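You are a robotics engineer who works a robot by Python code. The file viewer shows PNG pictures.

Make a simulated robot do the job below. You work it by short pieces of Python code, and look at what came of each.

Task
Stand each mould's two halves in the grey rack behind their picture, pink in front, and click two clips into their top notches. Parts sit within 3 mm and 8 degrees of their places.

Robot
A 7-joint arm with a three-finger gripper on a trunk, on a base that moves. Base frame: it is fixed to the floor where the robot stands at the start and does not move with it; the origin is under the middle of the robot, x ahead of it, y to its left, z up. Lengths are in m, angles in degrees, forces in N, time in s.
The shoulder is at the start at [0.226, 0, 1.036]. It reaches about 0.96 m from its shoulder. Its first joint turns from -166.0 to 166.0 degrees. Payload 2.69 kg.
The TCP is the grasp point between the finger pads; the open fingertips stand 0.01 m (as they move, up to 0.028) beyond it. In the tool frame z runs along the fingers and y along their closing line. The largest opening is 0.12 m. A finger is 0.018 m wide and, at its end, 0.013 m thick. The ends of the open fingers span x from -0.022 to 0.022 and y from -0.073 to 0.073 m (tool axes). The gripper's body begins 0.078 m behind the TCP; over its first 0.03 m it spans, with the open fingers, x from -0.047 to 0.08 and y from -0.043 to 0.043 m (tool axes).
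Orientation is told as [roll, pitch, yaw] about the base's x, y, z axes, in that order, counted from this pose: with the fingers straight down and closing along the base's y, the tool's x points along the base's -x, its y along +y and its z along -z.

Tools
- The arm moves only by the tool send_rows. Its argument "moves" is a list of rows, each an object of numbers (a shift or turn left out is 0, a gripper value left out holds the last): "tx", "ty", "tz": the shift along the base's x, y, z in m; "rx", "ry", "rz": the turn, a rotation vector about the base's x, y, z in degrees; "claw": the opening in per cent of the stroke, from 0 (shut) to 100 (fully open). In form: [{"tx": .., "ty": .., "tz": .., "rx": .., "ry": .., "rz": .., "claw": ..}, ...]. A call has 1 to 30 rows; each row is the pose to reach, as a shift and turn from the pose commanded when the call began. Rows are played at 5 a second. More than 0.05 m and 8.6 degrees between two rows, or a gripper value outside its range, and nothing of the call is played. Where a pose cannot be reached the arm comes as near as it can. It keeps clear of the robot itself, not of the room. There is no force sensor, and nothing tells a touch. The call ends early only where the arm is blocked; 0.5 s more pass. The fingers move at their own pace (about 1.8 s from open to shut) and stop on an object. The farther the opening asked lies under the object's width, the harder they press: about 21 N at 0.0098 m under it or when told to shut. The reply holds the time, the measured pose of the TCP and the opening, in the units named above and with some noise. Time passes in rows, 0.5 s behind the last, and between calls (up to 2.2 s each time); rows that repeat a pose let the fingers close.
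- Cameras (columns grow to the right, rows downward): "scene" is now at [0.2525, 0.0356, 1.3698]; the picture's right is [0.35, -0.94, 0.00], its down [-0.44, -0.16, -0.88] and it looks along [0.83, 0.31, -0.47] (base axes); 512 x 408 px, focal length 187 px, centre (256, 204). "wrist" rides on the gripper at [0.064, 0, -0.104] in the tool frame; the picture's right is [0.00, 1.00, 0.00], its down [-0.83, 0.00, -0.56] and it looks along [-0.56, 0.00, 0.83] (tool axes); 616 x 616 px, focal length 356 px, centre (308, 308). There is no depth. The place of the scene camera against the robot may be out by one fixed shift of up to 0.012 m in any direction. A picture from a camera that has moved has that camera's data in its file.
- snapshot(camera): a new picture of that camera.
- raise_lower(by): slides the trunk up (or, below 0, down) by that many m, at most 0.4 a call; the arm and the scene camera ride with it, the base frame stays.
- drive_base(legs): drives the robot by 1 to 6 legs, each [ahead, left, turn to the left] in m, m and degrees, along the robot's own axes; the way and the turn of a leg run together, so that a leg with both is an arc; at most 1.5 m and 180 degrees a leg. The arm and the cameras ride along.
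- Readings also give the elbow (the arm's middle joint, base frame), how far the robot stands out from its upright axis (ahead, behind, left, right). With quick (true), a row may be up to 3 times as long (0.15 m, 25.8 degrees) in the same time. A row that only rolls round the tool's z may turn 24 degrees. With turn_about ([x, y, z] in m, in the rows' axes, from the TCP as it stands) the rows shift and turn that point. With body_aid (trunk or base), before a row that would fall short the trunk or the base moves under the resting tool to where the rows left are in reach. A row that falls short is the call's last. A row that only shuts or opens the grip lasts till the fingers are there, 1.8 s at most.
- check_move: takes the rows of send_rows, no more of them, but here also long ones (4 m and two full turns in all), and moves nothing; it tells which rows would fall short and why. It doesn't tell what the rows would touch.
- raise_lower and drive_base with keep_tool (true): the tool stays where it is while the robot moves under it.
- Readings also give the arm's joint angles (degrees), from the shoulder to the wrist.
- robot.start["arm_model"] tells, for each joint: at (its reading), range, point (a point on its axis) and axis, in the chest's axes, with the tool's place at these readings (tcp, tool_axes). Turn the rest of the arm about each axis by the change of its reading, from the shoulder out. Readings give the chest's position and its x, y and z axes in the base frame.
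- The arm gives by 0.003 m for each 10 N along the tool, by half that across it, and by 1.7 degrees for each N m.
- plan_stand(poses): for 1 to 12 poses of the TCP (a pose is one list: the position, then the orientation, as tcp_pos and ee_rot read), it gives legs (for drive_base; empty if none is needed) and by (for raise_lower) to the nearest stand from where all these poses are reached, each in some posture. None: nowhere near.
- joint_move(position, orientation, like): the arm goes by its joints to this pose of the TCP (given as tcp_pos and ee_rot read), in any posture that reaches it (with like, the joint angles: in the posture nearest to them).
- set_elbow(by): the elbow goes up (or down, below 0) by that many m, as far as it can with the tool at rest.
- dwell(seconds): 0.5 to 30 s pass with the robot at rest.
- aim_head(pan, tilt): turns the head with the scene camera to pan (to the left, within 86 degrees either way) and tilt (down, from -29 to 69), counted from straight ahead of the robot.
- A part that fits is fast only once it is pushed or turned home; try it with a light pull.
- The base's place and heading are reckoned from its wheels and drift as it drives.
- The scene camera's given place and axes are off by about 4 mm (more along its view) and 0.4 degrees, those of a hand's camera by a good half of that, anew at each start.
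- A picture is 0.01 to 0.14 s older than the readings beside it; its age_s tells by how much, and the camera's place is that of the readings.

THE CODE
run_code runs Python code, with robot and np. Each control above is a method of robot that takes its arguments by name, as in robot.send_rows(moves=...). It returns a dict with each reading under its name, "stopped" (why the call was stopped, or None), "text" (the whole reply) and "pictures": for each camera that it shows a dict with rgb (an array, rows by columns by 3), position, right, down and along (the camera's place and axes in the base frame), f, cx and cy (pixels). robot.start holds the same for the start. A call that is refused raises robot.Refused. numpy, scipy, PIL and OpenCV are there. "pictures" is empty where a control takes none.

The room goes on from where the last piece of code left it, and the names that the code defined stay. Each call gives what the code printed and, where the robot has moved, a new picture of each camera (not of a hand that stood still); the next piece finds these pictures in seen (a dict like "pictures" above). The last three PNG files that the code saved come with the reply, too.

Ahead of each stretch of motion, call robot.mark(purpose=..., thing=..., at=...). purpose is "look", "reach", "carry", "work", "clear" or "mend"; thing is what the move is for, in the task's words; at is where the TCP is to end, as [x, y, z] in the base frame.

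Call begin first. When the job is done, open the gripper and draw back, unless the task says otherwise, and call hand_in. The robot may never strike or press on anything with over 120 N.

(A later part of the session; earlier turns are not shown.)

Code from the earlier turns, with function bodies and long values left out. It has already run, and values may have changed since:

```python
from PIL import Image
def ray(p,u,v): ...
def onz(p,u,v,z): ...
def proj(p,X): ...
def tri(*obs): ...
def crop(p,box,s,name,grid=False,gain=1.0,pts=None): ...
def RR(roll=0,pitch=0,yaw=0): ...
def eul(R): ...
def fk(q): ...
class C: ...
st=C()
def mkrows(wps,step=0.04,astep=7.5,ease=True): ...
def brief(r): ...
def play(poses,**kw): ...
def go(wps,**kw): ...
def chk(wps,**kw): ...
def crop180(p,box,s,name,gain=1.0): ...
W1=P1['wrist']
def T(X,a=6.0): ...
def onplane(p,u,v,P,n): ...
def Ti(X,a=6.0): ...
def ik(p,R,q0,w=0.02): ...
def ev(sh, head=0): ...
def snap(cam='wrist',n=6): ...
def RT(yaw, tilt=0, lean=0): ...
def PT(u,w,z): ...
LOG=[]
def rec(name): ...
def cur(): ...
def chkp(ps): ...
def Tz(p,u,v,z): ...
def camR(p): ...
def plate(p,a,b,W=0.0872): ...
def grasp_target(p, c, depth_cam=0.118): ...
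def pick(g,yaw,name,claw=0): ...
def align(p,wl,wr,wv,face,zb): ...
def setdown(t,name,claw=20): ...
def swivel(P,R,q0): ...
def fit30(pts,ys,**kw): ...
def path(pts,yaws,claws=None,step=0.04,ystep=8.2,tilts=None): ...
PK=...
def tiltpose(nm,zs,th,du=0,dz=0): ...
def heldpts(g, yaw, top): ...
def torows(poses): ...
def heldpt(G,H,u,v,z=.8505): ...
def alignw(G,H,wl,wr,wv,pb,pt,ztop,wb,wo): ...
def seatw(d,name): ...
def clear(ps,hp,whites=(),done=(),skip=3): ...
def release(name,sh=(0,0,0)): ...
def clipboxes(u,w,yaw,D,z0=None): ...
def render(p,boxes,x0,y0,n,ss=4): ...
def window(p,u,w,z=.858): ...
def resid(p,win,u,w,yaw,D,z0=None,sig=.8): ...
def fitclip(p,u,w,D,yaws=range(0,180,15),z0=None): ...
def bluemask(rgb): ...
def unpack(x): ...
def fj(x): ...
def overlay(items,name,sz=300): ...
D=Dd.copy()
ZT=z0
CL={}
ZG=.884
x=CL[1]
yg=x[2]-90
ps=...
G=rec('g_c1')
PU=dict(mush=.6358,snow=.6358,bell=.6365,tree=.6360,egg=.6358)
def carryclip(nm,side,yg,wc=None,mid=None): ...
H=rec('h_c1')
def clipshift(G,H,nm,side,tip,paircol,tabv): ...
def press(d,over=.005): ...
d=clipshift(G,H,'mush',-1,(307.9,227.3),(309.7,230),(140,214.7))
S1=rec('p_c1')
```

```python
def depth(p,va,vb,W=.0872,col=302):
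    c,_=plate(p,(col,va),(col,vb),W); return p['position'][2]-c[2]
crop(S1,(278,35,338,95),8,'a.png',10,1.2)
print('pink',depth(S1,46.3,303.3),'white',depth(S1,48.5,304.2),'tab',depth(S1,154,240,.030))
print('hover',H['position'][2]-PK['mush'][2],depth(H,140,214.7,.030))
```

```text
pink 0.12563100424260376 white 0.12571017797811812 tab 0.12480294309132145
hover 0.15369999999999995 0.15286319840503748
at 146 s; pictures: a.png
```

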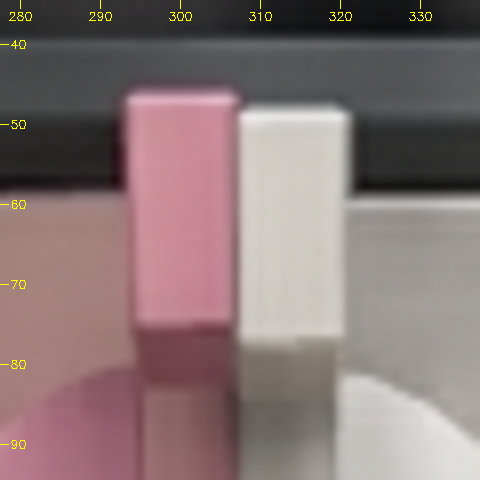

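```python
c0=cur(); zseat=c0[2]+.004
robot.mark(purpose="work",thing="clip (light pull)",at=PT(c0[0],c0[1],zseat+.004).tolist())
r=go([(PT(c0[0],c0[1],zseat+.004),None,None,.004)]); S2=rec('u_c1'); print(T(S2['position']))
def side(ps,box,s,name,gain=1.3):
    ims=[]
    for p in ps: crop(p,box,s,'/tmp/t.png',10,gain); ims.append(np.array(Image.open('/tmp/t.png')))
    Image.fromarray(np.hstack(ims)).save(name)
side([S1,S2],(238,30,378,320),4,'a.png')
```

```text
t 146.3 tcp [0.6392, 0.0195, 0.9958] rot [0.1, 0.1, -84.0] gap 0.0166 q [104.4, 104.9, -70.7, 108.9, -69.0, 102.6, -86.3] elb [0.2893, -0.0061, 1.1394] trunk [-0.613, 0.0]  
   err mm [ 1.1451 -0.8831 -0.03  ]
[0.6369 0.0161 1.1008]
at 146 s; pictures: scene, wrist, t.png, a.png
```

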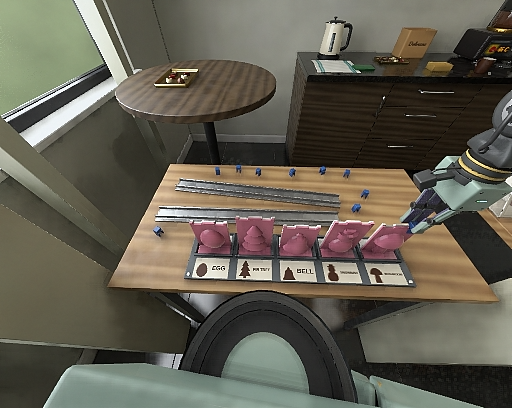

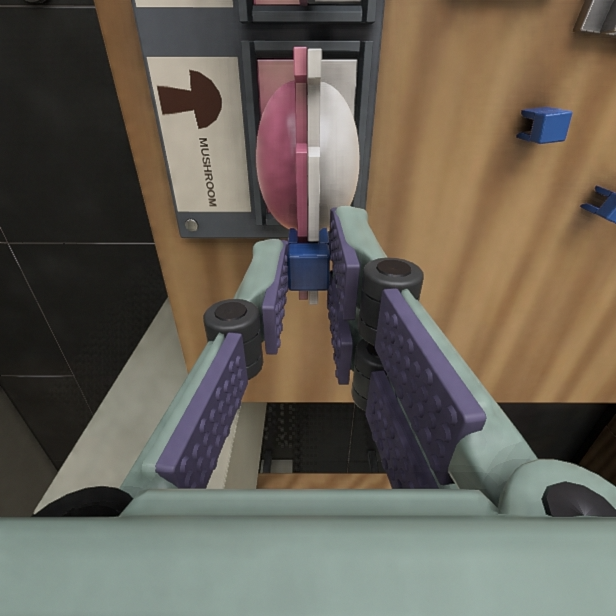

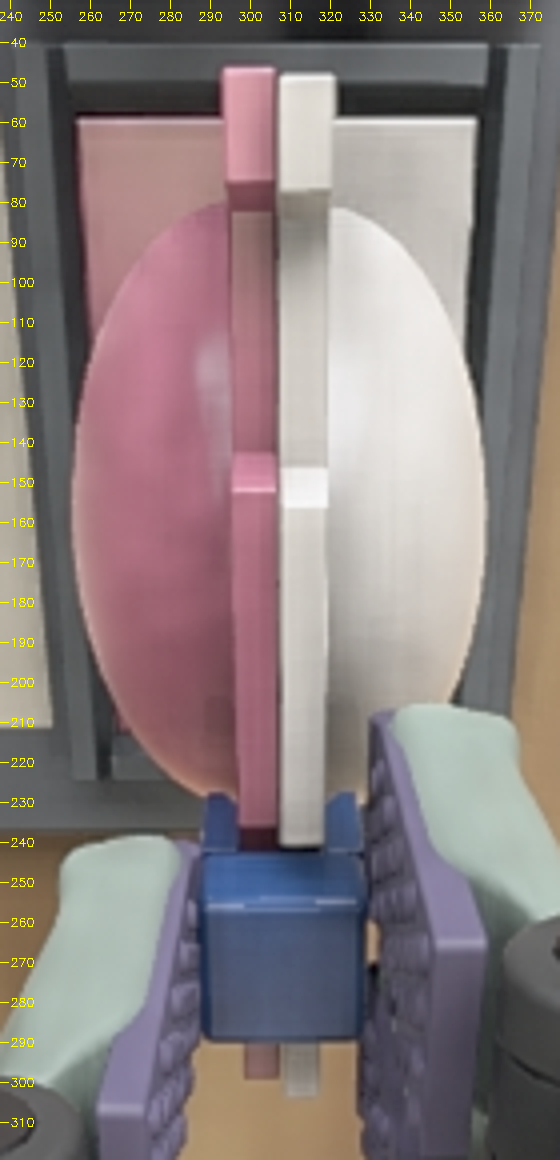

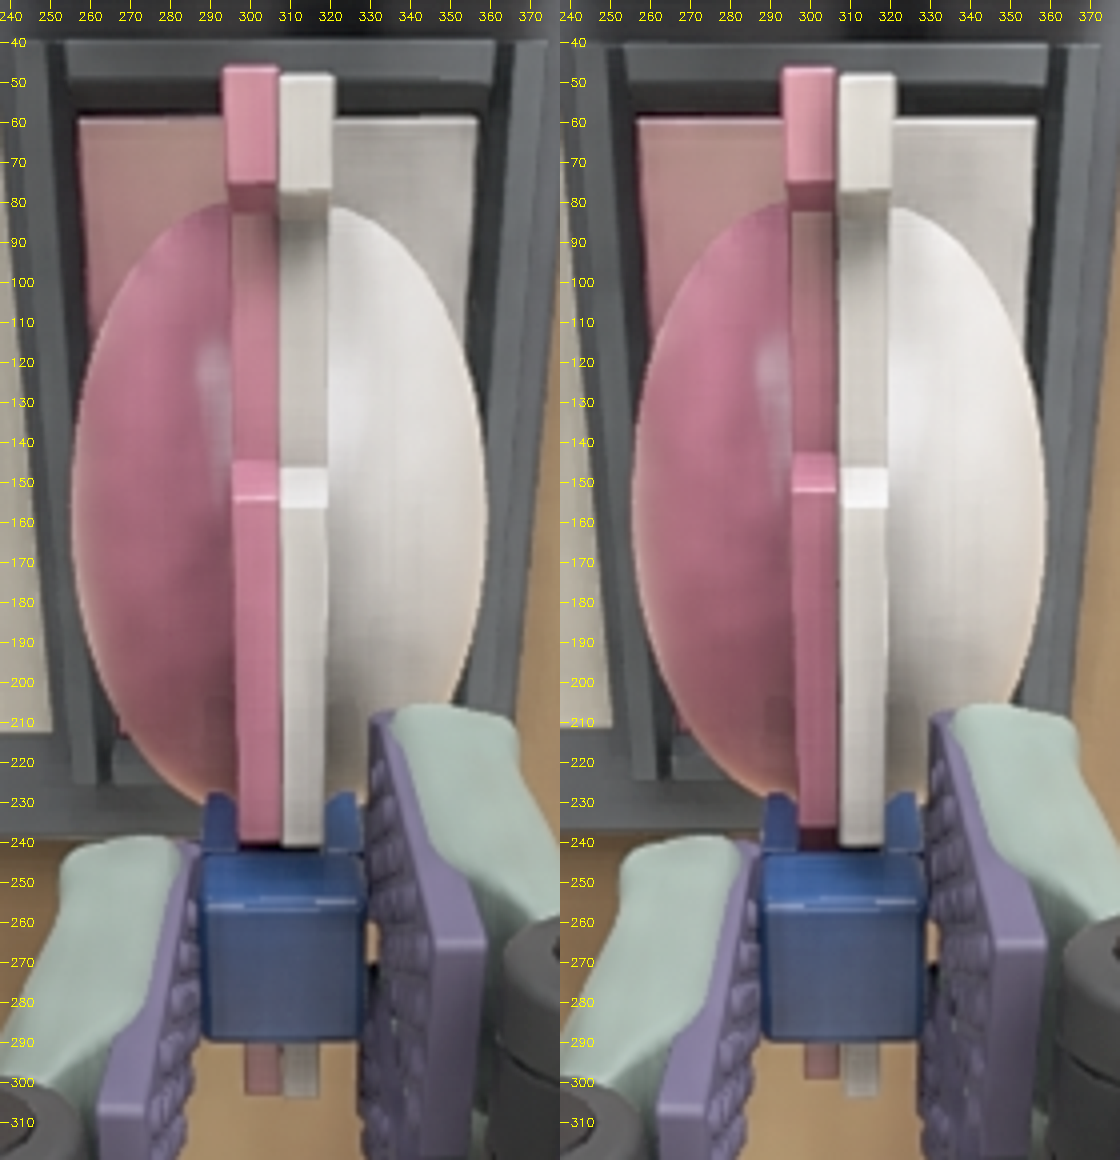

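```python
def side(ps,box,s,name,gain=1.3):
    import io
    ims=[]
    for p in ps:
        b=io.BytesIO(); b.name='x.png'; crop(p,box,s,b,10,gain); b.seek(0); ims.append(np.array(Image.open(b)))
    Image.fromarray(np.hstack(ims)).save(name)
robot.mark(purpose="work",thing="clip",at=PT(c0[0],c0[1],zseat-.009).tolist())
r=go([(PT(c0[0],c0[1],zseat-.009),None,None,.003)]); S3=rec('p2_c1'); print(T(S3['position']))
robot.mark(purpose="work",thing="clip (light pull)",at=PT(c0[0],c0[1],zseat+.004).tolist())
r=go([(PT(c0[0],c0[1],zseat+.004),None,None,.005)]); S4=rec('u2_c1'); print(T(S4['position']))
side([S1,S3,S4],(268,30,348,320),5,'a.png')
```

```text
t 147.6 tcp [0.6378, 0.0201, 0.9932] rot [0.4, -0.2, -83.9] gap 0.0166 q [104.6, 104.4, -70.9, 109.5, -69.6, 102.1, -86.2] elb [0.2881, -0.0067, 1.1375] trunk [-0.613, 0.0]  
   err mm [-0.2549 -0.2831 10.37  ]
[0.6356 0.0172 1.0971]
t 148.7 tcp [0.6382, 0.0212, 0.9942] rot [0.0, 0.2, -84.0] gap 0.0166 q [104.4, 104.7, -70.7, 108.9, -69.1, 102.7, -86.4] elb [0.2881, -0.0068, 1.14] trunk [-0.613, 0.0]  
   err mm [ 0.1451  0.8169 -1.63  ]
[0.6361 0.0167 1.1003]
at 149 s; pictures: scene, wrist, a.png
```

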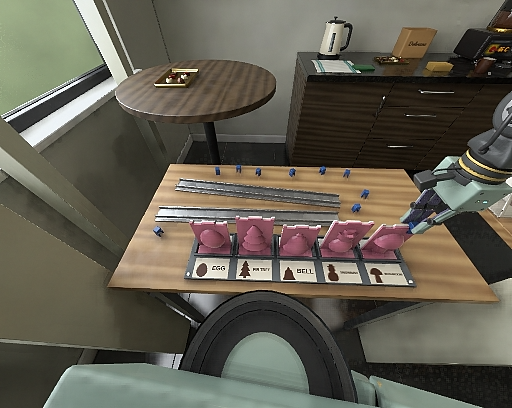

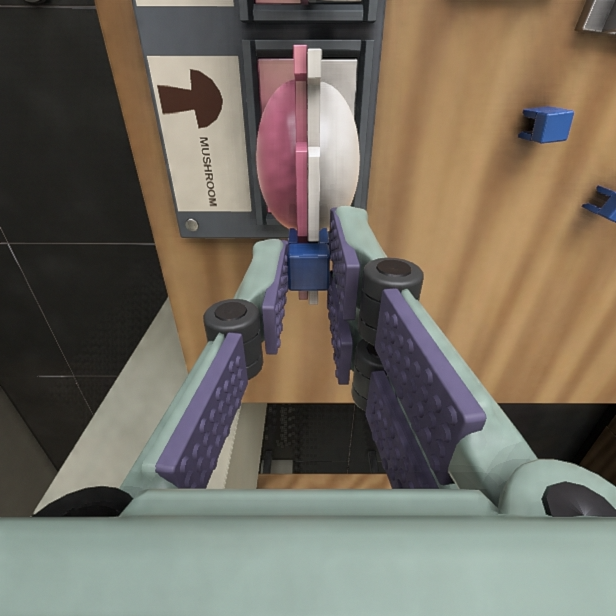

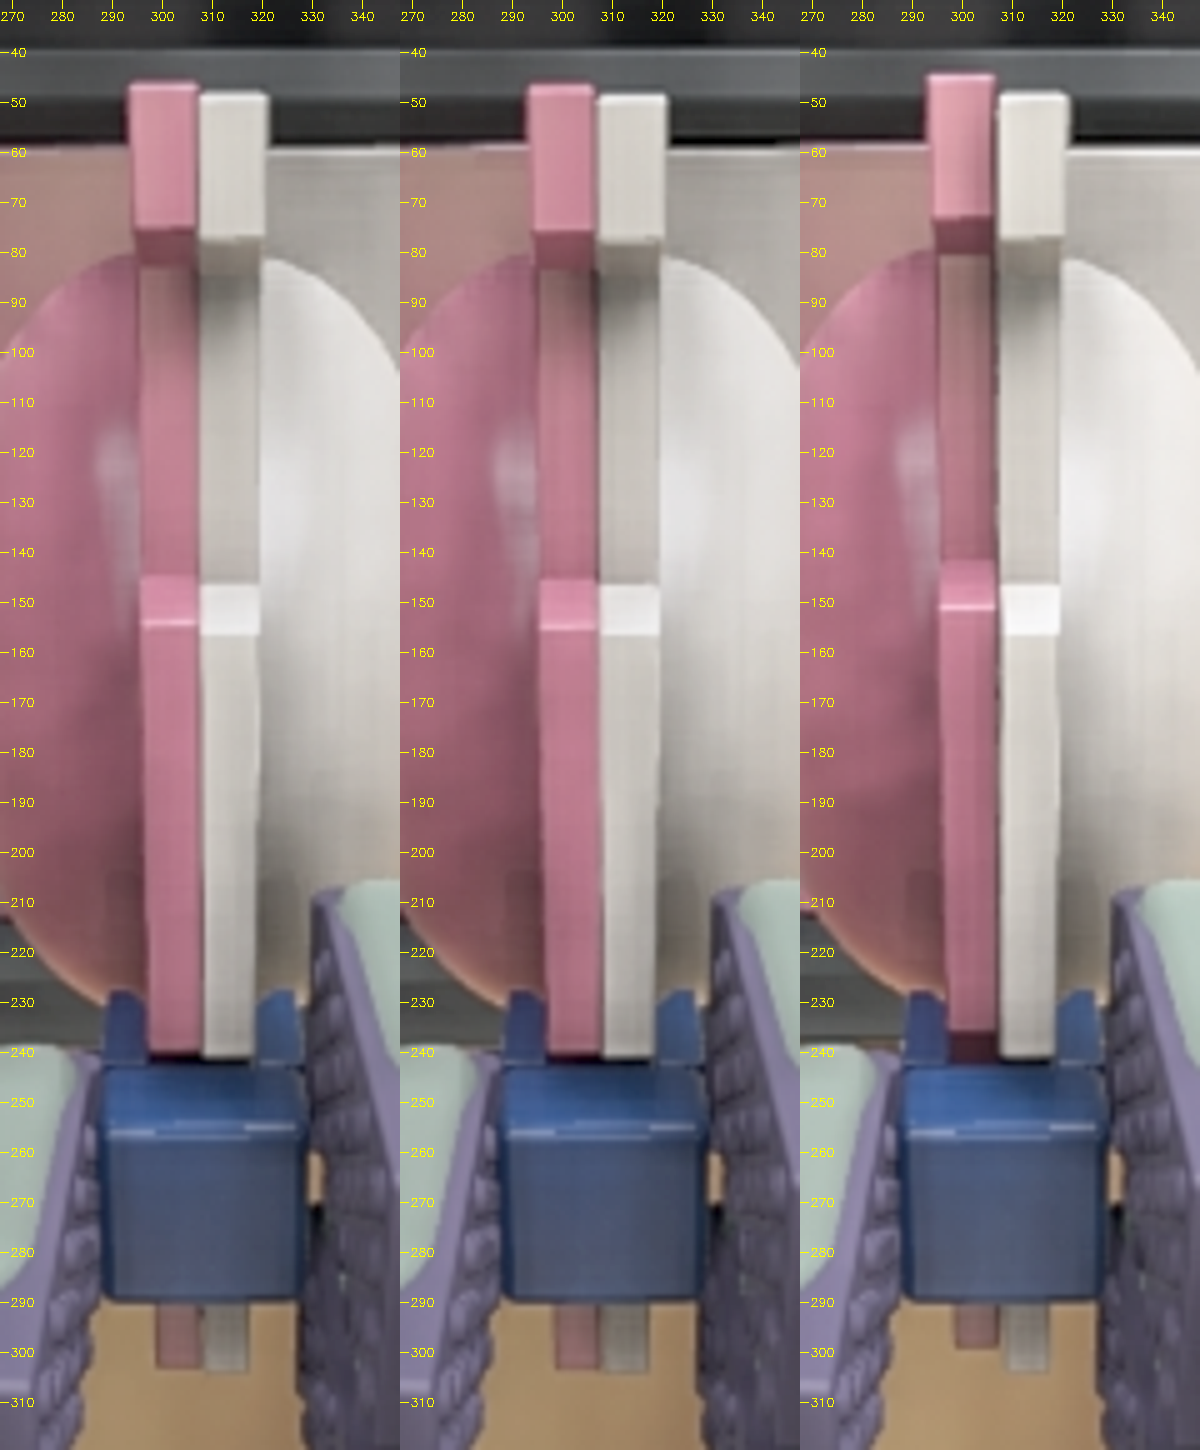

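```python
def letgo(zs,claw=28):
    c0=cur()
    robot.mark(purpose="clear",thing="clip",at=PT(c0[0],c0[1],zs+.035).tolist())
    return go([(PT(c0[0],c0[1],zs),None,None,.003),(None,None,claw)])
def getclip(x,yg,ztravel=None,extra=None):
    c0=cur(); zt=max(c0[2]+.04,ztravel or 0)
    robot.mark(purpose="reach",thing="clip",at=PT(x[0],x[1],ZG).tolist())
    f=lambda a:c0[:2]+(x[:2]-c0[:2])*a
    L=np.linalg.norm(f(1)-f(0)); a1=min(.5,.07/L) if extra is None else extra
    ps=path([c0,(c0[0],c0[1],c0[2]+.028),(*f(a1),zt),(*f(1-.012/L),.945),(x[0],x[1],.905),(x[0],x[1],ZG)],[-90,-90,-90+(yg+90)*.3,yg,yg,yg],claws=[28]*6,step=[.015,.035,.042,.022,.011])
    chkp(ps); r=play(ps+[(ps[-1][0],ps[-1][1],0)]); return r
r=letgo(zseat+.0005)
x=CL[0];yg=x[2]-90
r=getclip(x,yg); G=rec('g_c0'); print(T(G['position']))
assert .0158<r['finger_gap']<.0172
r=carryclip('mush',1,yg); H=rec('h_c0'); print(T(H['position']))
side([G,H],(258,170,358,345),6,'a.png')
```

```text
t 149.7 tcp [0.6389, 0.0209, 0.9935] rot [0.0, 0.1, -84.0] gap 0.0335 q [104.4, 104.6, -70.9, 109.2, -69.4, 102.5, -86.3] elb [0.2909, -0.0079, 1.138] trunk [-0.613, 0.0]  
   err mm [0.8451 0.5169 1.17  ]
17 every row is in reach
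t 154.2 tcp [0.7802, 0.0724, 0.8845] rot [-0.2, 0.0, -166.3] gap 0.0168 q [82.2, 104.3, -90.0, 99.7, -75.7, 87.6, 3.7] elb [0.4263, -0.0055, 1.1249] trunk [-0.613, 0.0]  
   err mm [1.4595 0.4051 0.5   ]
[ 0.8442 -0.0013  0.9891]
15 every row is in reach
t 157.7 tcp [0.6336, 0.0722, 1.0201] rot [0.2, 0.2, -84.2] gap 0.0168 q [104.5, 108.1, -66.6, 114.2, -63.1, 102.3, -79.2] elb [0.2888, 0.0027, 1.1601] trunk [-0.613, 0.0]  
   err mm [ 1.837   0.4698 -0.1   ]
[0.637  0.0672 1.1256]
at 158 s; pictures: scene, wrist, a.png
```

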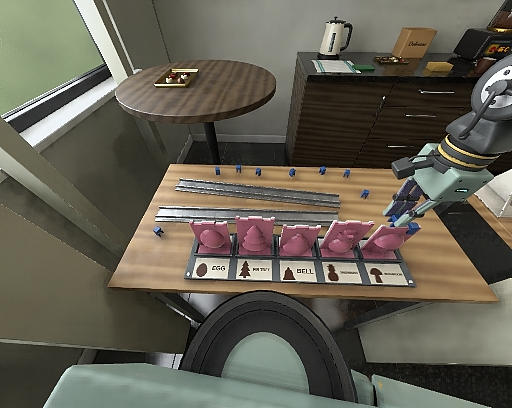

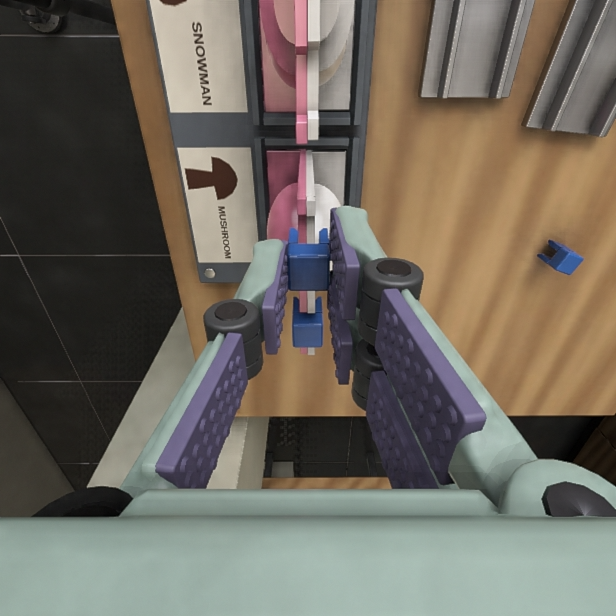

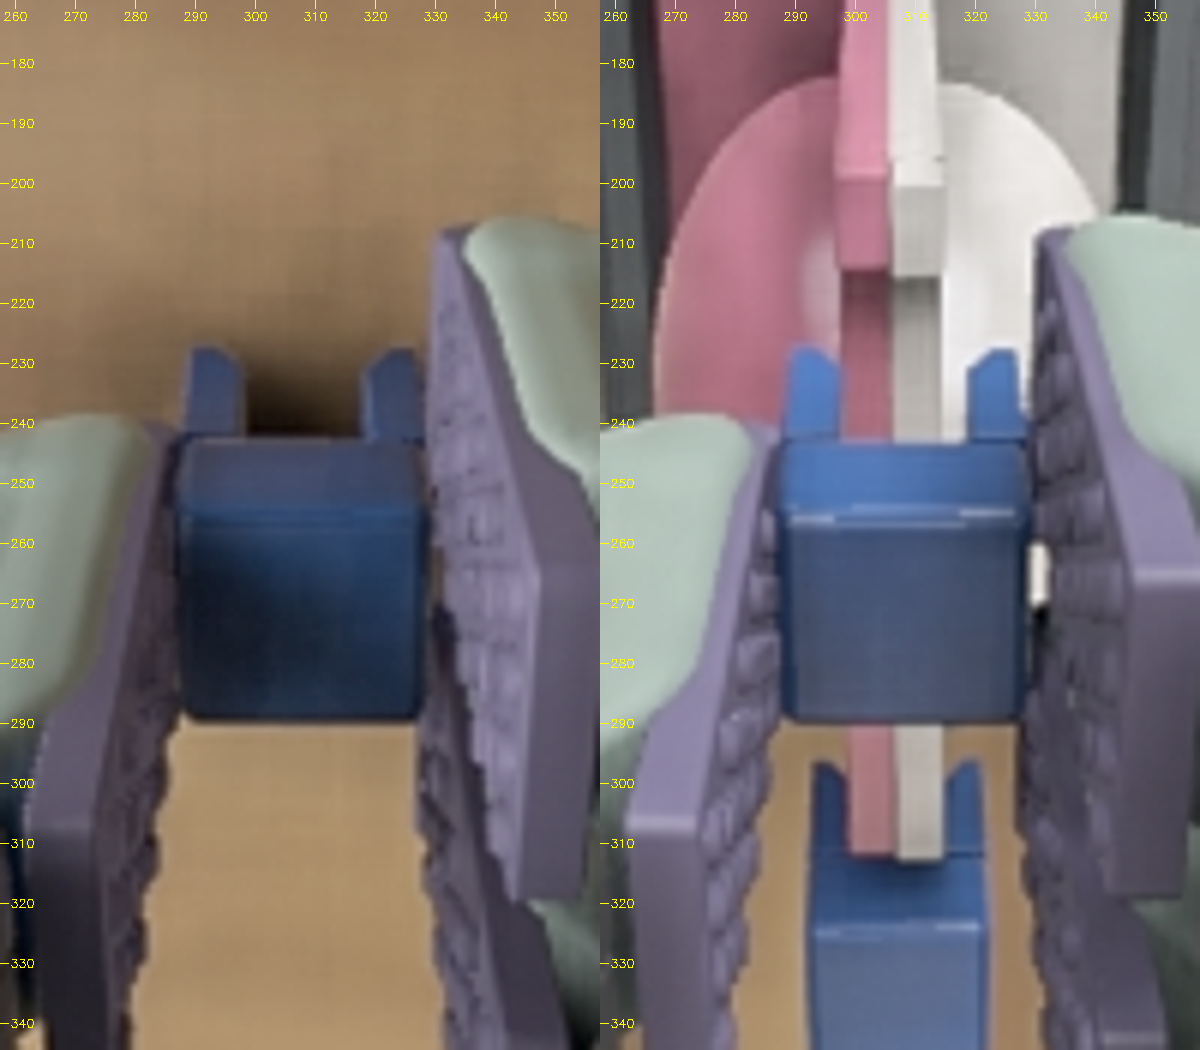

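```python
def clipshift(G,H,side,tip,paircol,fa,fb):
    # fa,fb: (row in picture, place along the plate from its middle) of two top corners
    (va,pa),(vb,pb)=fa,fb; col=paircol[0]
    c,_=plate(H,(col,va),(col,vb),abs(pa-pb)); top=c[2]; wmid=c[1]-(pa+pb)/2
    X=heldpt(G,H,*tip,z=G['position'][2]-.147); X[1]-=.0078
    Pu=Tz(H,*paircol,top-.006)
    d=np.array([Pu[0]-X[0],wmid+side*.026-X[1],(top-.0054-.016)-X[2]]); print('top %.4f'%top,'clip tip',X,'shift',d); return d
def presspull(d,name):
    assert np.abs(d[:2]).max()<.0035 and -.033<d[2]<-.024
    zs=cur()[2]+d[2]
    r=press(d,.005); S=rec('p_'+name); c0=cur()
    robot.mark(purpose="work",thing="clip (light pull)",at=PT(c0[0],c0[1],zs+.0045).tolist())
    r=go([(PT(c0[0],c0[1],zs+.0045),None,None,.005)]); U=rec('u_'+name)
    return zs,S,U
d=clipshift(G,H,1,(308,227.3),(306,230),(199.8,.0436),(312.5,-.015))
zs,S,U=presspull(d,'c0')
side([S,U],(268,180,348,390),5,'a.png')
```

```text
top 0.9727 clip tip [0.6376 0.0034 0.9785] shift [-0.0009  0.0003 -0.0271]
t 159.7 tcp [0.6319, 0.0725, 0.9917] rot [0.2, 0.1, -84.2] gap 0.0161 q [105.0, 105.9, -69.1, 117.0, -65.9, 100.2, -78.5] elb [0.2869, -0.0039, 1.1436] trunk [-0.613, 0.0]  
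   err mm [1.0529 0.5241 3.6306]
t 160.4 tcp [0.6325, 0.0712, 0.9973] rot [0.2, 0.2, -84.2] gap 0.0161 q [104.9, 106.3, -68.5, 116.5, -65.3, 100.8, -78.5] elb [0.2845, -0.0043, 1.1502] trunk [-0.613, 0.0]  
   err mm [ 1.6529 -0.7759 -0.2694]
at 160 s; pictures: scene, wrist, a.png
```

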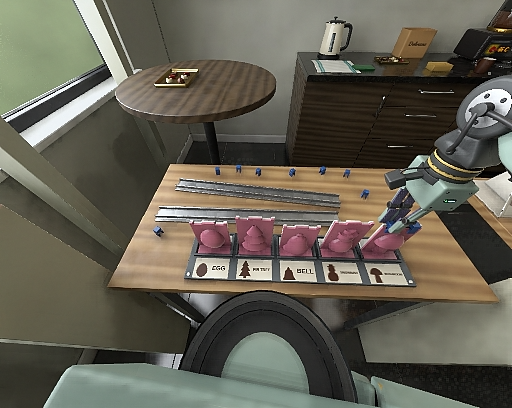

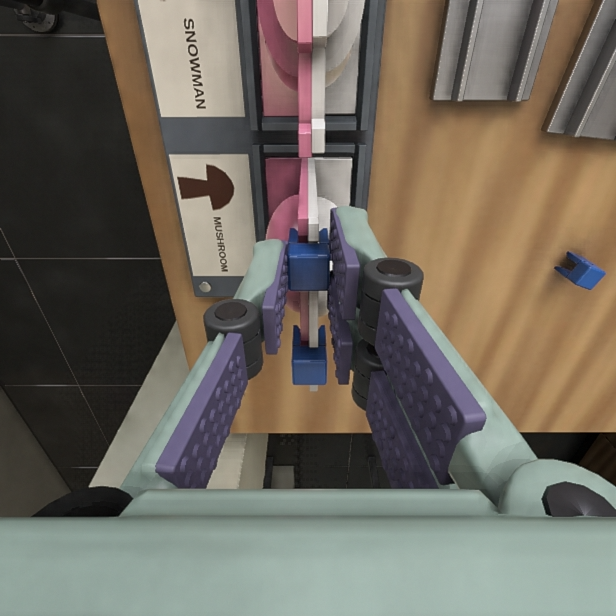

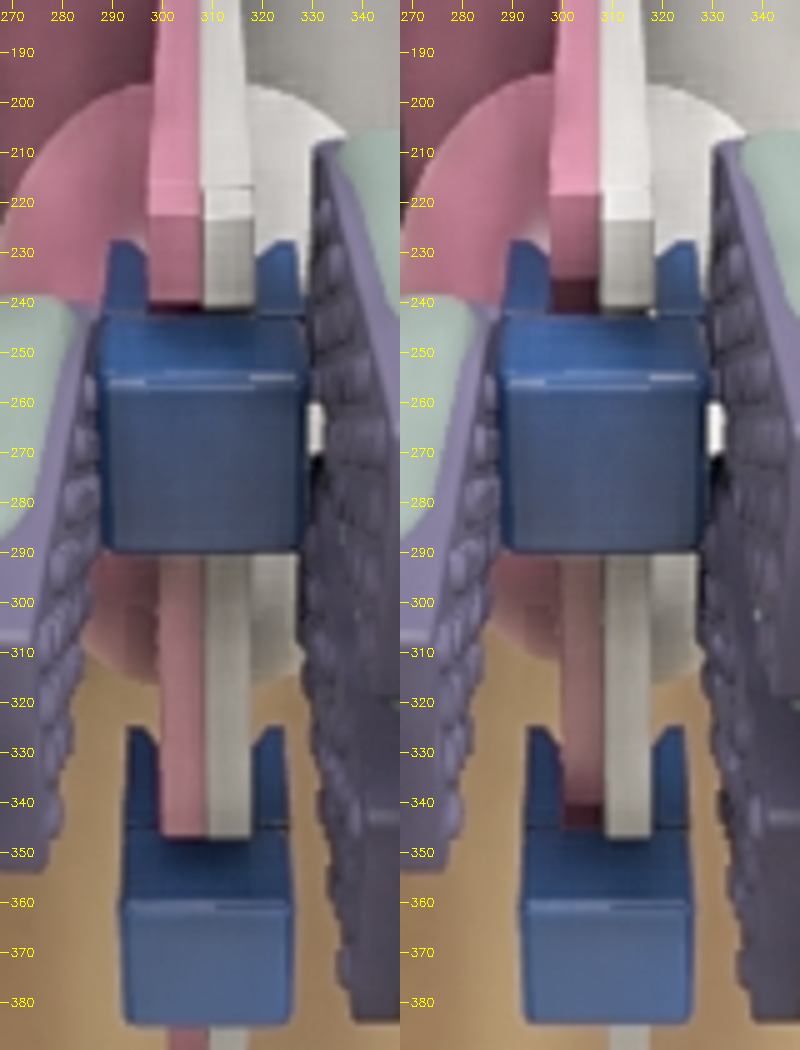

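```python
r=letgo(zs-.001)
x=CL[2];yg=x[2]-90
r=getclip(x,yg); G=rec('g_c2'); print(T(G['position']))
assert .0155<r['finger_gap']<.0175
r=carryclip('snow',-1,yg,wc=.0905); H=rec('h_c2'); print(T(H['position']))
crop(H,(278,35,338,300),5,'a.png',10,1.2)
```

```text
t 161.5 tcp [0.632, 0.0728, 0.9934] rot [0.1, 0.2, -84.2] gap 0.0334 q [104.9, 105.9, -69.0, 116.9, -65.7, 100.4, -78.4] elb [0.289, -0.0049, 1.1467] trunk [-0.613, 0.0]  
   err mm [1.1529 0.8241 1.3306]
16 every row is in reach
t 165.8 tcp [0.8475, 0.0287, 0.884] rot [-0.1, 0.4, -12.5] gap 0.0171 q [71.4, 96.4, -85.4, 79.3, -84.4, 96.0, -158.8] elb [0.4891, 0.0093, 1.077] trunk [-0.613, 0.0]  
   err mm [-1.4301 -0.1957  0.    ]
[ 0.786  -0.0403  0.9889]
13 every row is in reach
t 168.8 tcp [0.6268, 0.1302, 1.0305] rot [-0.1, 0.2, -84.1] gap 0.0171 q [102.7, 109.7, -62.3, 120.1, -58.2, 102.2, -70.0] elb [0.3019, 0.0063, 1.1737] trunk [-0.613, 0.0]  
   err mm [ 1.2251 -0.4059 -1.9   ]
[0.637  0.1268 1.1355]
at 169 s; pictures: scene, wrist, a.png
```

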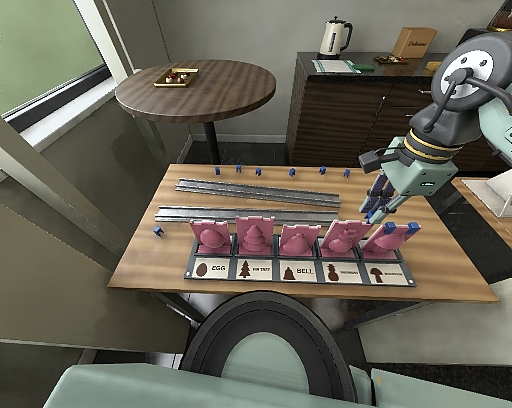

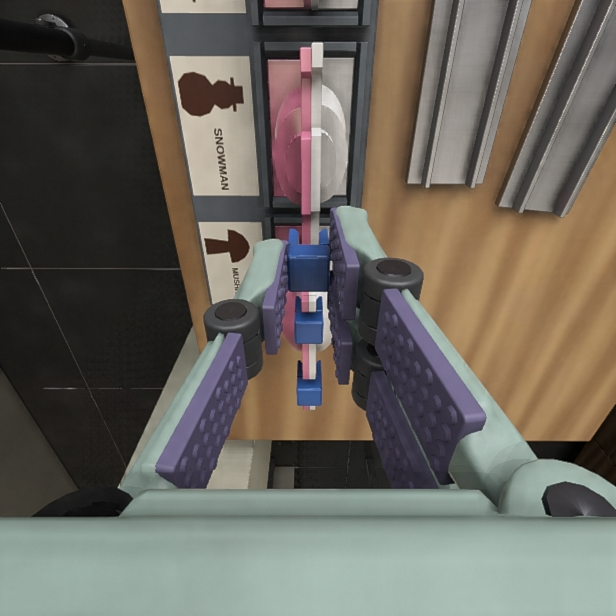

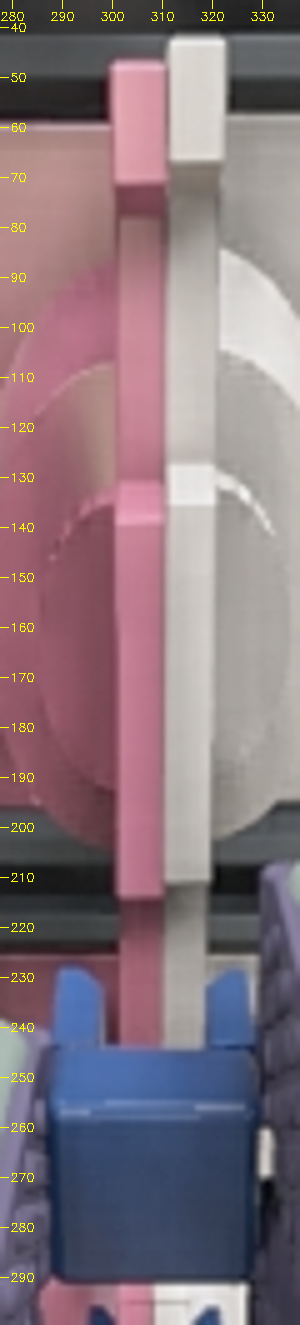

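```python
d=clipshift(G,H,-1,(308,228.4),(310.2,230),(44.5,.0436),(212.6,-.015))
zs,S,U=presspull(d,'c2')
side([S,U],(278,35,338,320),4,'a.png')
```

```text
top 0.9843 clip tip [0.6367 0.0627 0.9887] shift [ 0.001   0.0023 -0.0258]
t 170.7 tcp [0.6263, 0.1318, 1.0042] rot [0.0, 0.2, -84.1] gap 0.0167 q [102.8, 107.8, -64.9, 123.0, -60.9, 99.9, -68.9] elb [0.2967, -0.0016, 1.1599] trunk [-0.613, 0.0]  
   err mm [-0.0298 -1.1719  2.5921]
t 171.3 tcp [0.6262, 0.1335, 1.011] rot [-0.1, 0.1, -84.1] gap 0.0167 q [102.7, 108.2, -64.1, 122.3, -60.2, 100.6, -69.1] elb [0.2997, -0.0004, 1.1642] trunk [-0.613, 0.0]  
   err mm [-0.1298  0.5281 -0.1079]
at 171 s; pictures: scene, wrist, a.png
```

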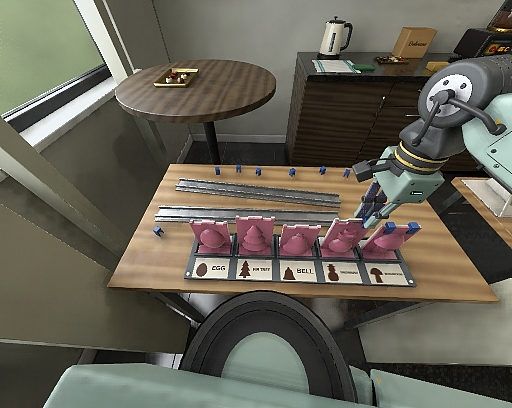

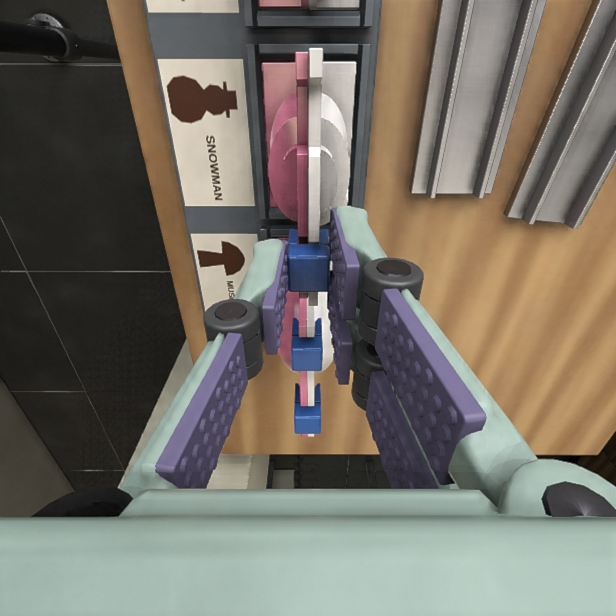

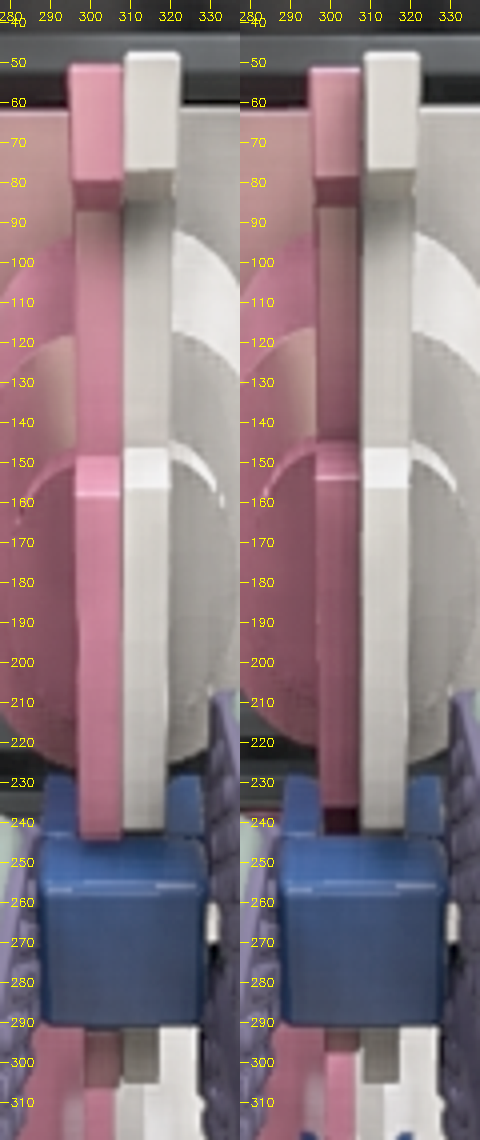

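```python
r=letgo(zs-.0025)
LD={p['name']:p for p in LOG}; LD['W1']=W1
items=[]
for n,p in LD.items():
    X=PT(.953,-.022,.858)
    if (X-p['position'])@p['along']<.05: continue
    q=proj(p,X)
    if 15<q[0]<600 and 15<q[1]<480:
        try:
            x,cst,alt=fitclip(p,.953,-.022,D,yaws=range(0,180,30))
            print(n,q.round(),x,round(cst,1),alt and round(alt,1))
            if cst<15: items.append((p,x,D,ZT))
        except Exception as e: print(n,'fail')
overlay(items[:8],'a.png',280)
```

```text
t 172.8 tcp [0.6264, 0.1324, 1.0043] rot [-0.1, 0.1, -84.1] gap 0.0336 q [102.7, 107.8, -64.7, 122.9, -60.8, 100.1, -68.9] elb [0.3004, 0.0016, 1.161] trunk [-0.613, 0.0]  
   err mm [ 0.0702 -0.5719  0.1921]
a_pbell [510. 418.] [  0.924   -0.0144 -89.3414] 180.6 198.4
g_pbell fail
r_wtree [571. 467.] [ 0.9444 -0.0071 35.5036] 86.6 112.9
a_wsnow [423. 381.] [  0.9516  -0.0183 -89.9202] 202.6 215.4
g_wsnow [436. 407.] [  0.9495  -0.0195 -89.9886] 235.8 265.2
g_c2 [436. 410.] [ 0.9432 -0.0086  0.2857] 256.6 299.7
W1 [145. 406.] [ 0.9519 -0.032  71.5728] 9.1 18.7
at 173 s; pictures: scene, wrist, a.png
```

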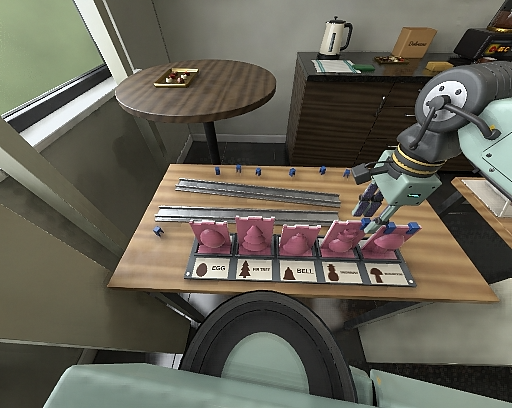

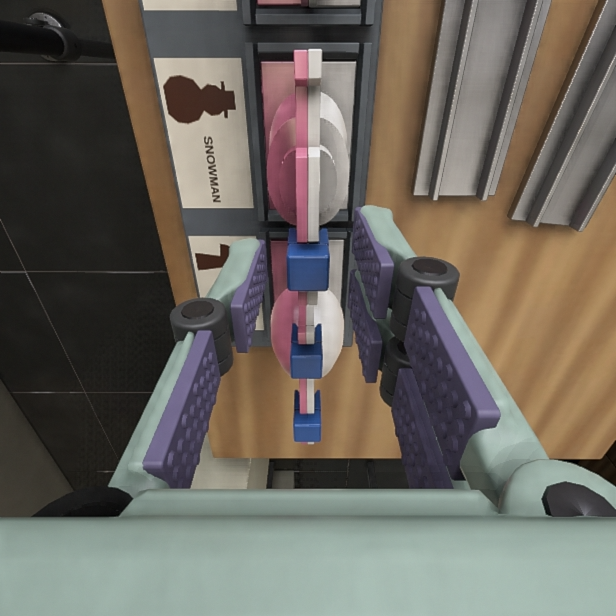

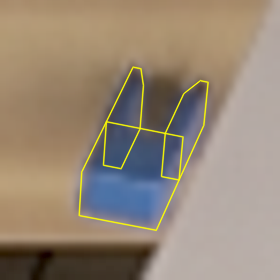

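```python
def overclip(x,yg,zh=.94):
    c0=cur(); zt=c0[2]+.04
    robot.mark(purpose="reach",thing="clip",at=PT(x[0],x[1],ZG).tolist())
    f=lambda a:c0[:2]+(x[:2]-c0[:2])*a
    L=np.linalg.norm(f(1)-f(0)); a1=min(.5,.07/L)
    ps=path([c0,(c0[0],c0[1],c0[2]+.028),(*f(a1),zt),(*f(1-.02/L),zh+.02),(x[0],x[1],zh)],[-90,-90,-90+(yg+90)*.25,yg-np.sign(yg+90)*min(5,abs(yg+90)),yg],claws=[28]*5,step=[.015,.04,.045,.02])
    chkp(ps); return play(ps)
x=np.array([.953,-.025,70.]); yg=-200
r=overclip(x,yg); A=rec('a_c3'); print('elbow T',T(r['elbow']))
x,cst,alt=fitclip(A,x[0],x[1],D); print(x,cst,alt); overlay([(A,x,D,ZT)],'a.png',400)
```

```text
17 every row is in reach
t 176.8 tcp [0.9491, 0.0738, 0.9419] rot [0.0, -0.1, 165.8] gap 0.0336 q [50.1, 105.9, -95.5, 52.3, -74.0, 95.6, 16.4] elb [0.5879, 0.0951, 1.1345] trunk [-0.613, 0.0]  
   err mm [-1.2926 -0.9526  1.9   ]
elbow T [0.5946 0.0331 1.1345]
[ 0.9525 -0.0265 70.7241] 13.611764665816228 76.61880121918207
at 177 s; pictures: scene, wrist, a.png
```

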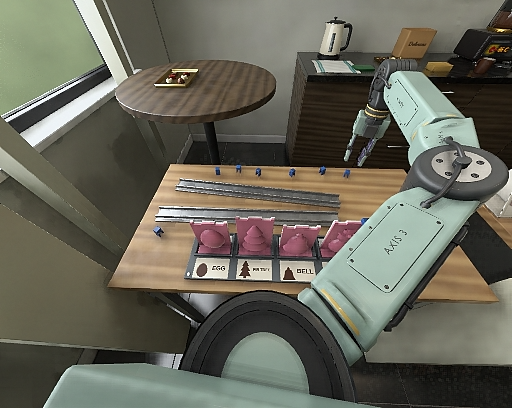

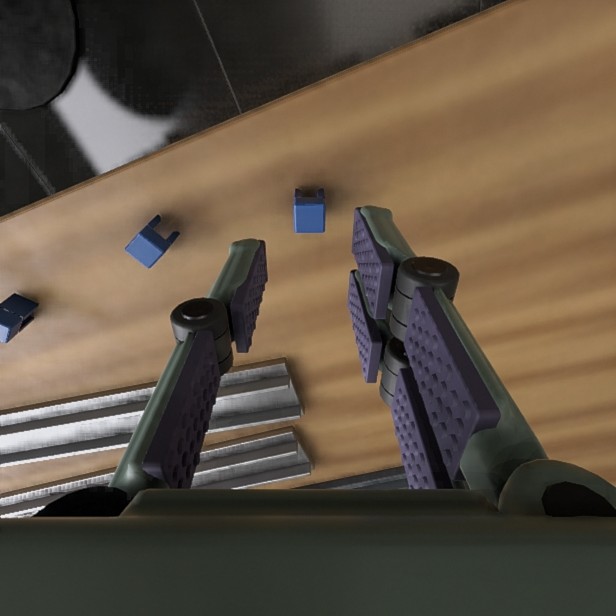

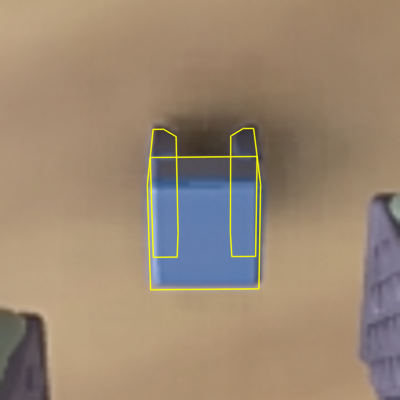

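```python
def downclip(x,yg):
    robot.mark(purpose="reach",thing="clip",at=PT(x[0],x[1],ZG).tolist())
    return go([(PT(x[0],x[1],.905),RT(yg),None,.02),(PT(x[0],x[1],ZG),None,None,.011),(None,None,0)])
yg=x[2]-270-.25
r=downclip(x,yg); G=rec('g_c3'); print('elbow T',T(r['elbow']))
assert .0155<r['finger_gap']<.0175
r=carryclip('snow',1,yg,wc=.0922); H=rec('h_c3'); print(T(H['position']))
crop(H,(278,180,338,330),7,'a.png',10,1.2)
```

```text
t 178.7 tcp [0.9516, 0.0724, 0.8862] rot [-0.2, 0.2, 166.6] gap 0.0162 q [51.9, 101.9, -97.2, 56.3, -76.0, 90.5, 17.4] elb [0.5885, 0.0813, 1.1089] trunk [-0.613, 0.0]  
   err mm [ 1.5823 -0.8343  2.2   ]
elbow T [0.5938 0.0193 1.1089]
19 every row is in reach
t 183.0 tcp [0.6199, 0.1839, 1.0322] rot [-0.1, 0.0, -84.0] gap 0.0162 q [98.6, 109.4, -58.4, 125.3, -55.3, 102.3, -59.8] elb [0.3219, 0.0016, 1.1722] trunk [-0.613, 0.0]  
   err mm [-0.0618 -0.1117 -0.2   ]
[0.635  0.1815 1.1373]
at 183 s; pictures: scene, wrist, a.png
```

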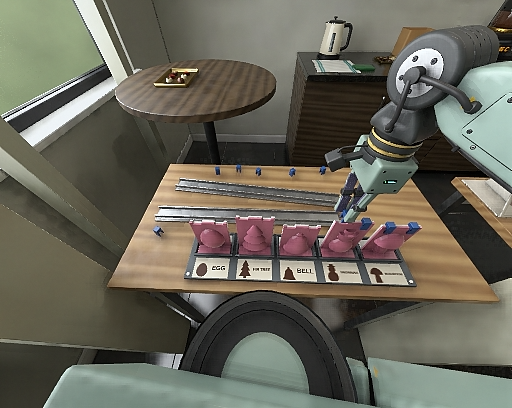

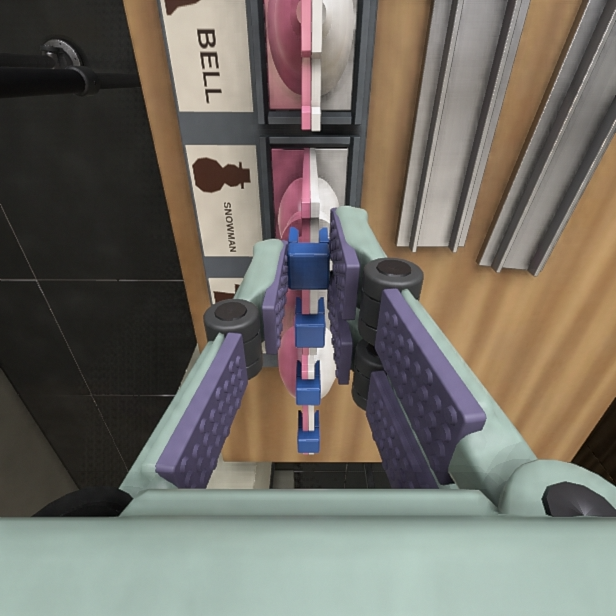

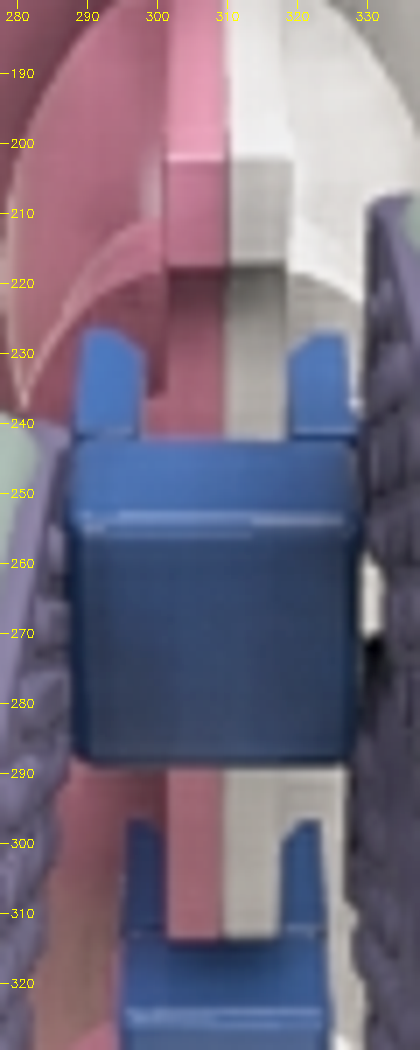

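```python
d=clipshift(G,H,1,(307.8,226.7),(309.7,230),(202.1,.0436),(313.7,-.015)); d[2]-=.001
zs,S,U=presspull(d,'c3')
side([S,U],(278,190,338,390),5,'a.png')
```

```text
top 0.9842 clip tip [0.6349 0.1178 0.9905] shift [ 0.0009 -0.0011 -0.0277]
t 184.7 tcp [0.6211, 0.1826, 1.005] rot [0.1, 0.2, -84.1] gap 0.0162 q [98.7, 107.1, -61.5, 127.9, -58.4, 100.2, -59.3] elb [0.3202, -0.0074, 1.1562] trunk [-0.613, 0.0]  
   err mm [ 0.1341 -0.3941  6.3193]
t 185.5 tcp [0.6215, 0.182, 1.0075] rot [0.0, 0.2, -84.0] gap 0.0162 q [98.6, 107.4, -61.1, 127.5, -58.0, 100.6, -59.3] elb [0.3255, -0.0049, 1.1611] trunk [-0.613, 0.0]  
   err mm [ 0.5341 -0.9941 -0.6807]
at 185 s; pictures: scene, wrist, a.png
```

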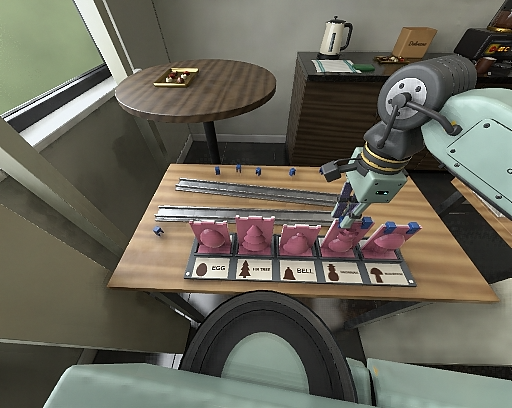

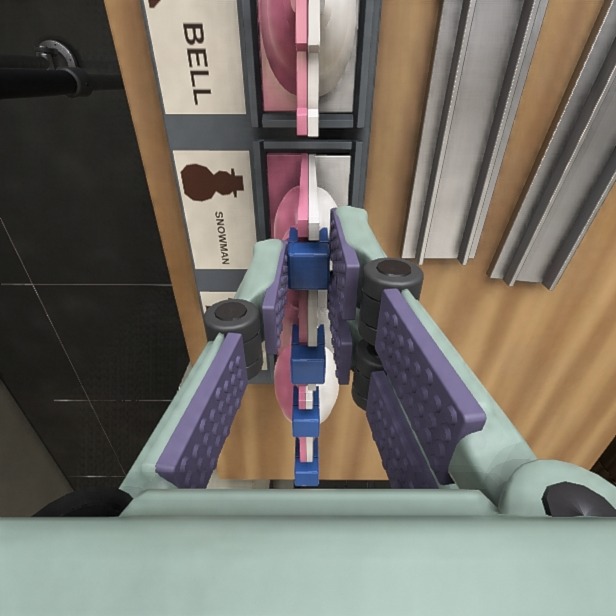

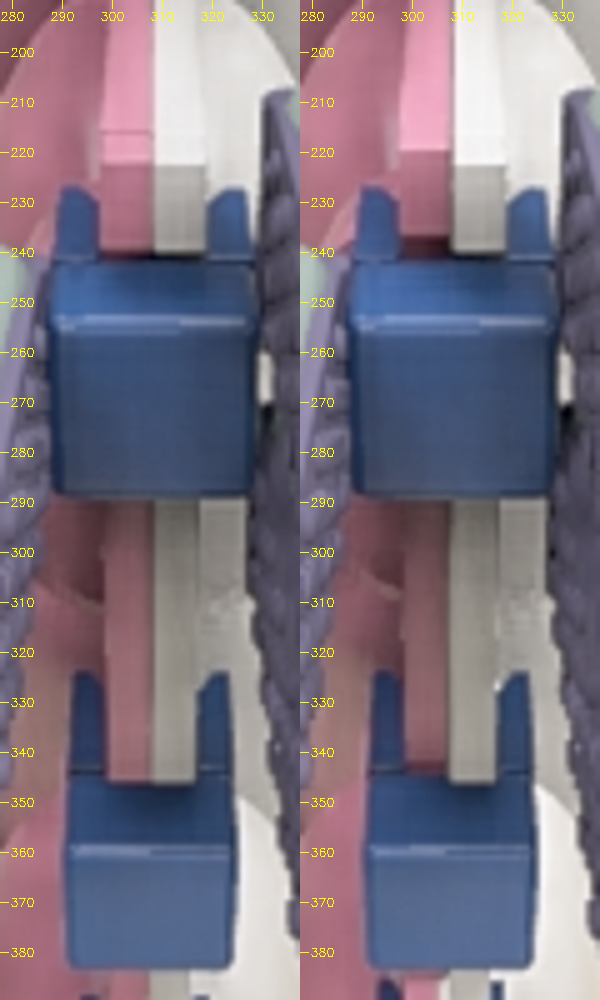

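```python
r=letgo(zs+.0003)
x=CL[4]; yg=x[2]-90
r=overclip(x,yg); print('elbow T',T(r['elbow']))
if r['elbow'][2]<1.135:
    r=robot.set_elbow(by=round(1.155-r['elbow'][2],3)); st.last=r; brief(r)
A=rec('a_c4')
x,cst,alt=fitclip(A,x[0],x[1],D,yaws=[x[2]]); print(x,cst,alt)
```

```text
t 186.5 tcp [0.6215, 0.1827, 1.0052] rot [0.0, 0.2, -84.0] gap 0.0337 q [98.6, 107.1, -61.5, 127.8, -58.4, 100.4, -59.2] elb [0.3201, -0.0026, 1.1569] trunk [-0.613, 0.0]  
   err mm [ 0.5341 -0.2941  1.2193]
11 every row is in reach
t 189.2 tcp [0.9548, 0.1663, 0.9417] rot [-0.1, 0.4, -60.7] gap 0.0337 q [47.5, 102.8, -87.0, 61.7, -79.6, 98.9, -103.8] elb [0.6058, 0.1023, 1.1174] trunk [-0.613, 0.0]  
   err mm [0.19   0.6084 1.7   ]
elbow T [0.6132 0.0384 1.1174]
t 190.0 tcp [0.955, 0.1664, 0.942] rot [0.0, 0.2, -60.6] gap 0.0337 q [47.2, 110.0, -99.1, 61.9, -68.0, 91.8, -105.6] elb [0.5982, 0.1135, 1.153] trunk [-0.613, 0.0]  
[ 0.9668  0.0638 22.9168] 12.15204544959358 None
at 190 s; pictures: scene, wrist
```

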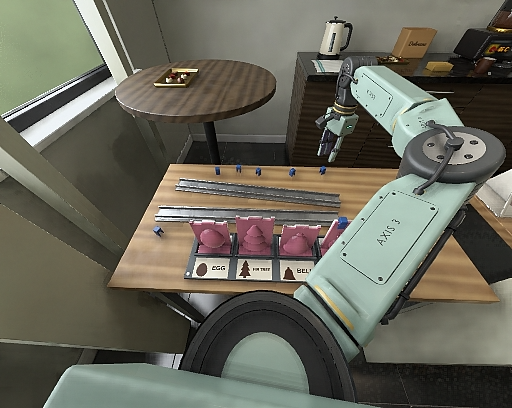

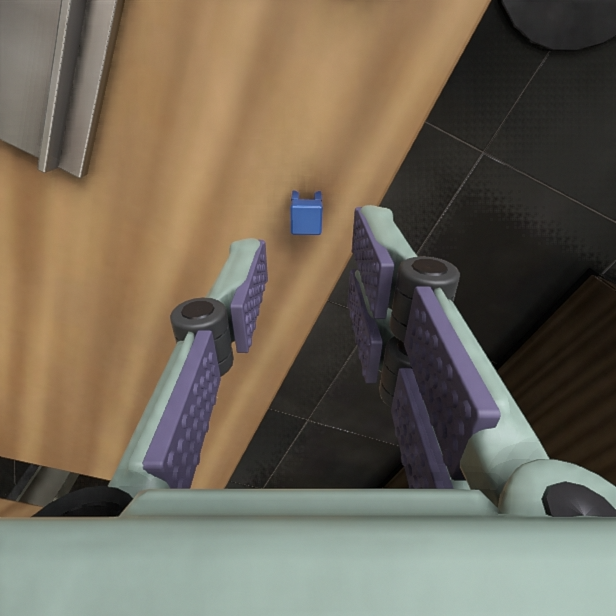

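```python
x=(x+CL[4])/2; yg=x[2]-90-.25
r=downclip(x,yg); G=rec('g_c4'); print('elbow T',T(r['elbow']))
assert .0155<r['finger_gap']<.0175
r=carryclip('bell',-1,yg,wc=.2035,mid=1.028); H=rec('h_c4'); print(T(H['position']))
crop(H,(278,35,338,300),5,'a.png',10,1.2)
```

```text
t 192.1 tcp [0.9556, 0.1655, 0.8851] rot [-0.1, 0.3, -61.3] gap 0.0166 q [48.1, 106.7, -102.2, 65.5, -69.5, 86.4, -103.7] elb [0.5996, 0.1028, 1.1311] trunk [-0.613, 0.0]  
   err mm [0.8851 0.3827 1.1   ]
elbow T [0.6071 0.0396 1.1311]
13 every row is in reach
t 195.3 tcp [0.6143, 0.2438, 1.0071] rot [0.1, 0.3, -84.2] gap 0.0166 q [94.0, 110.0, -58.9, 132.7, -54.1, 96.9, -49.1] elb [0.3503, 0.0032, 1.1755] trunk [-0.613, 0.0]  
   err mm [-0.1594  0.74    0.5   ]
[0.6349 0.2413 1.1105]
at 195 s; pictures: scene, wrist, a.png
```

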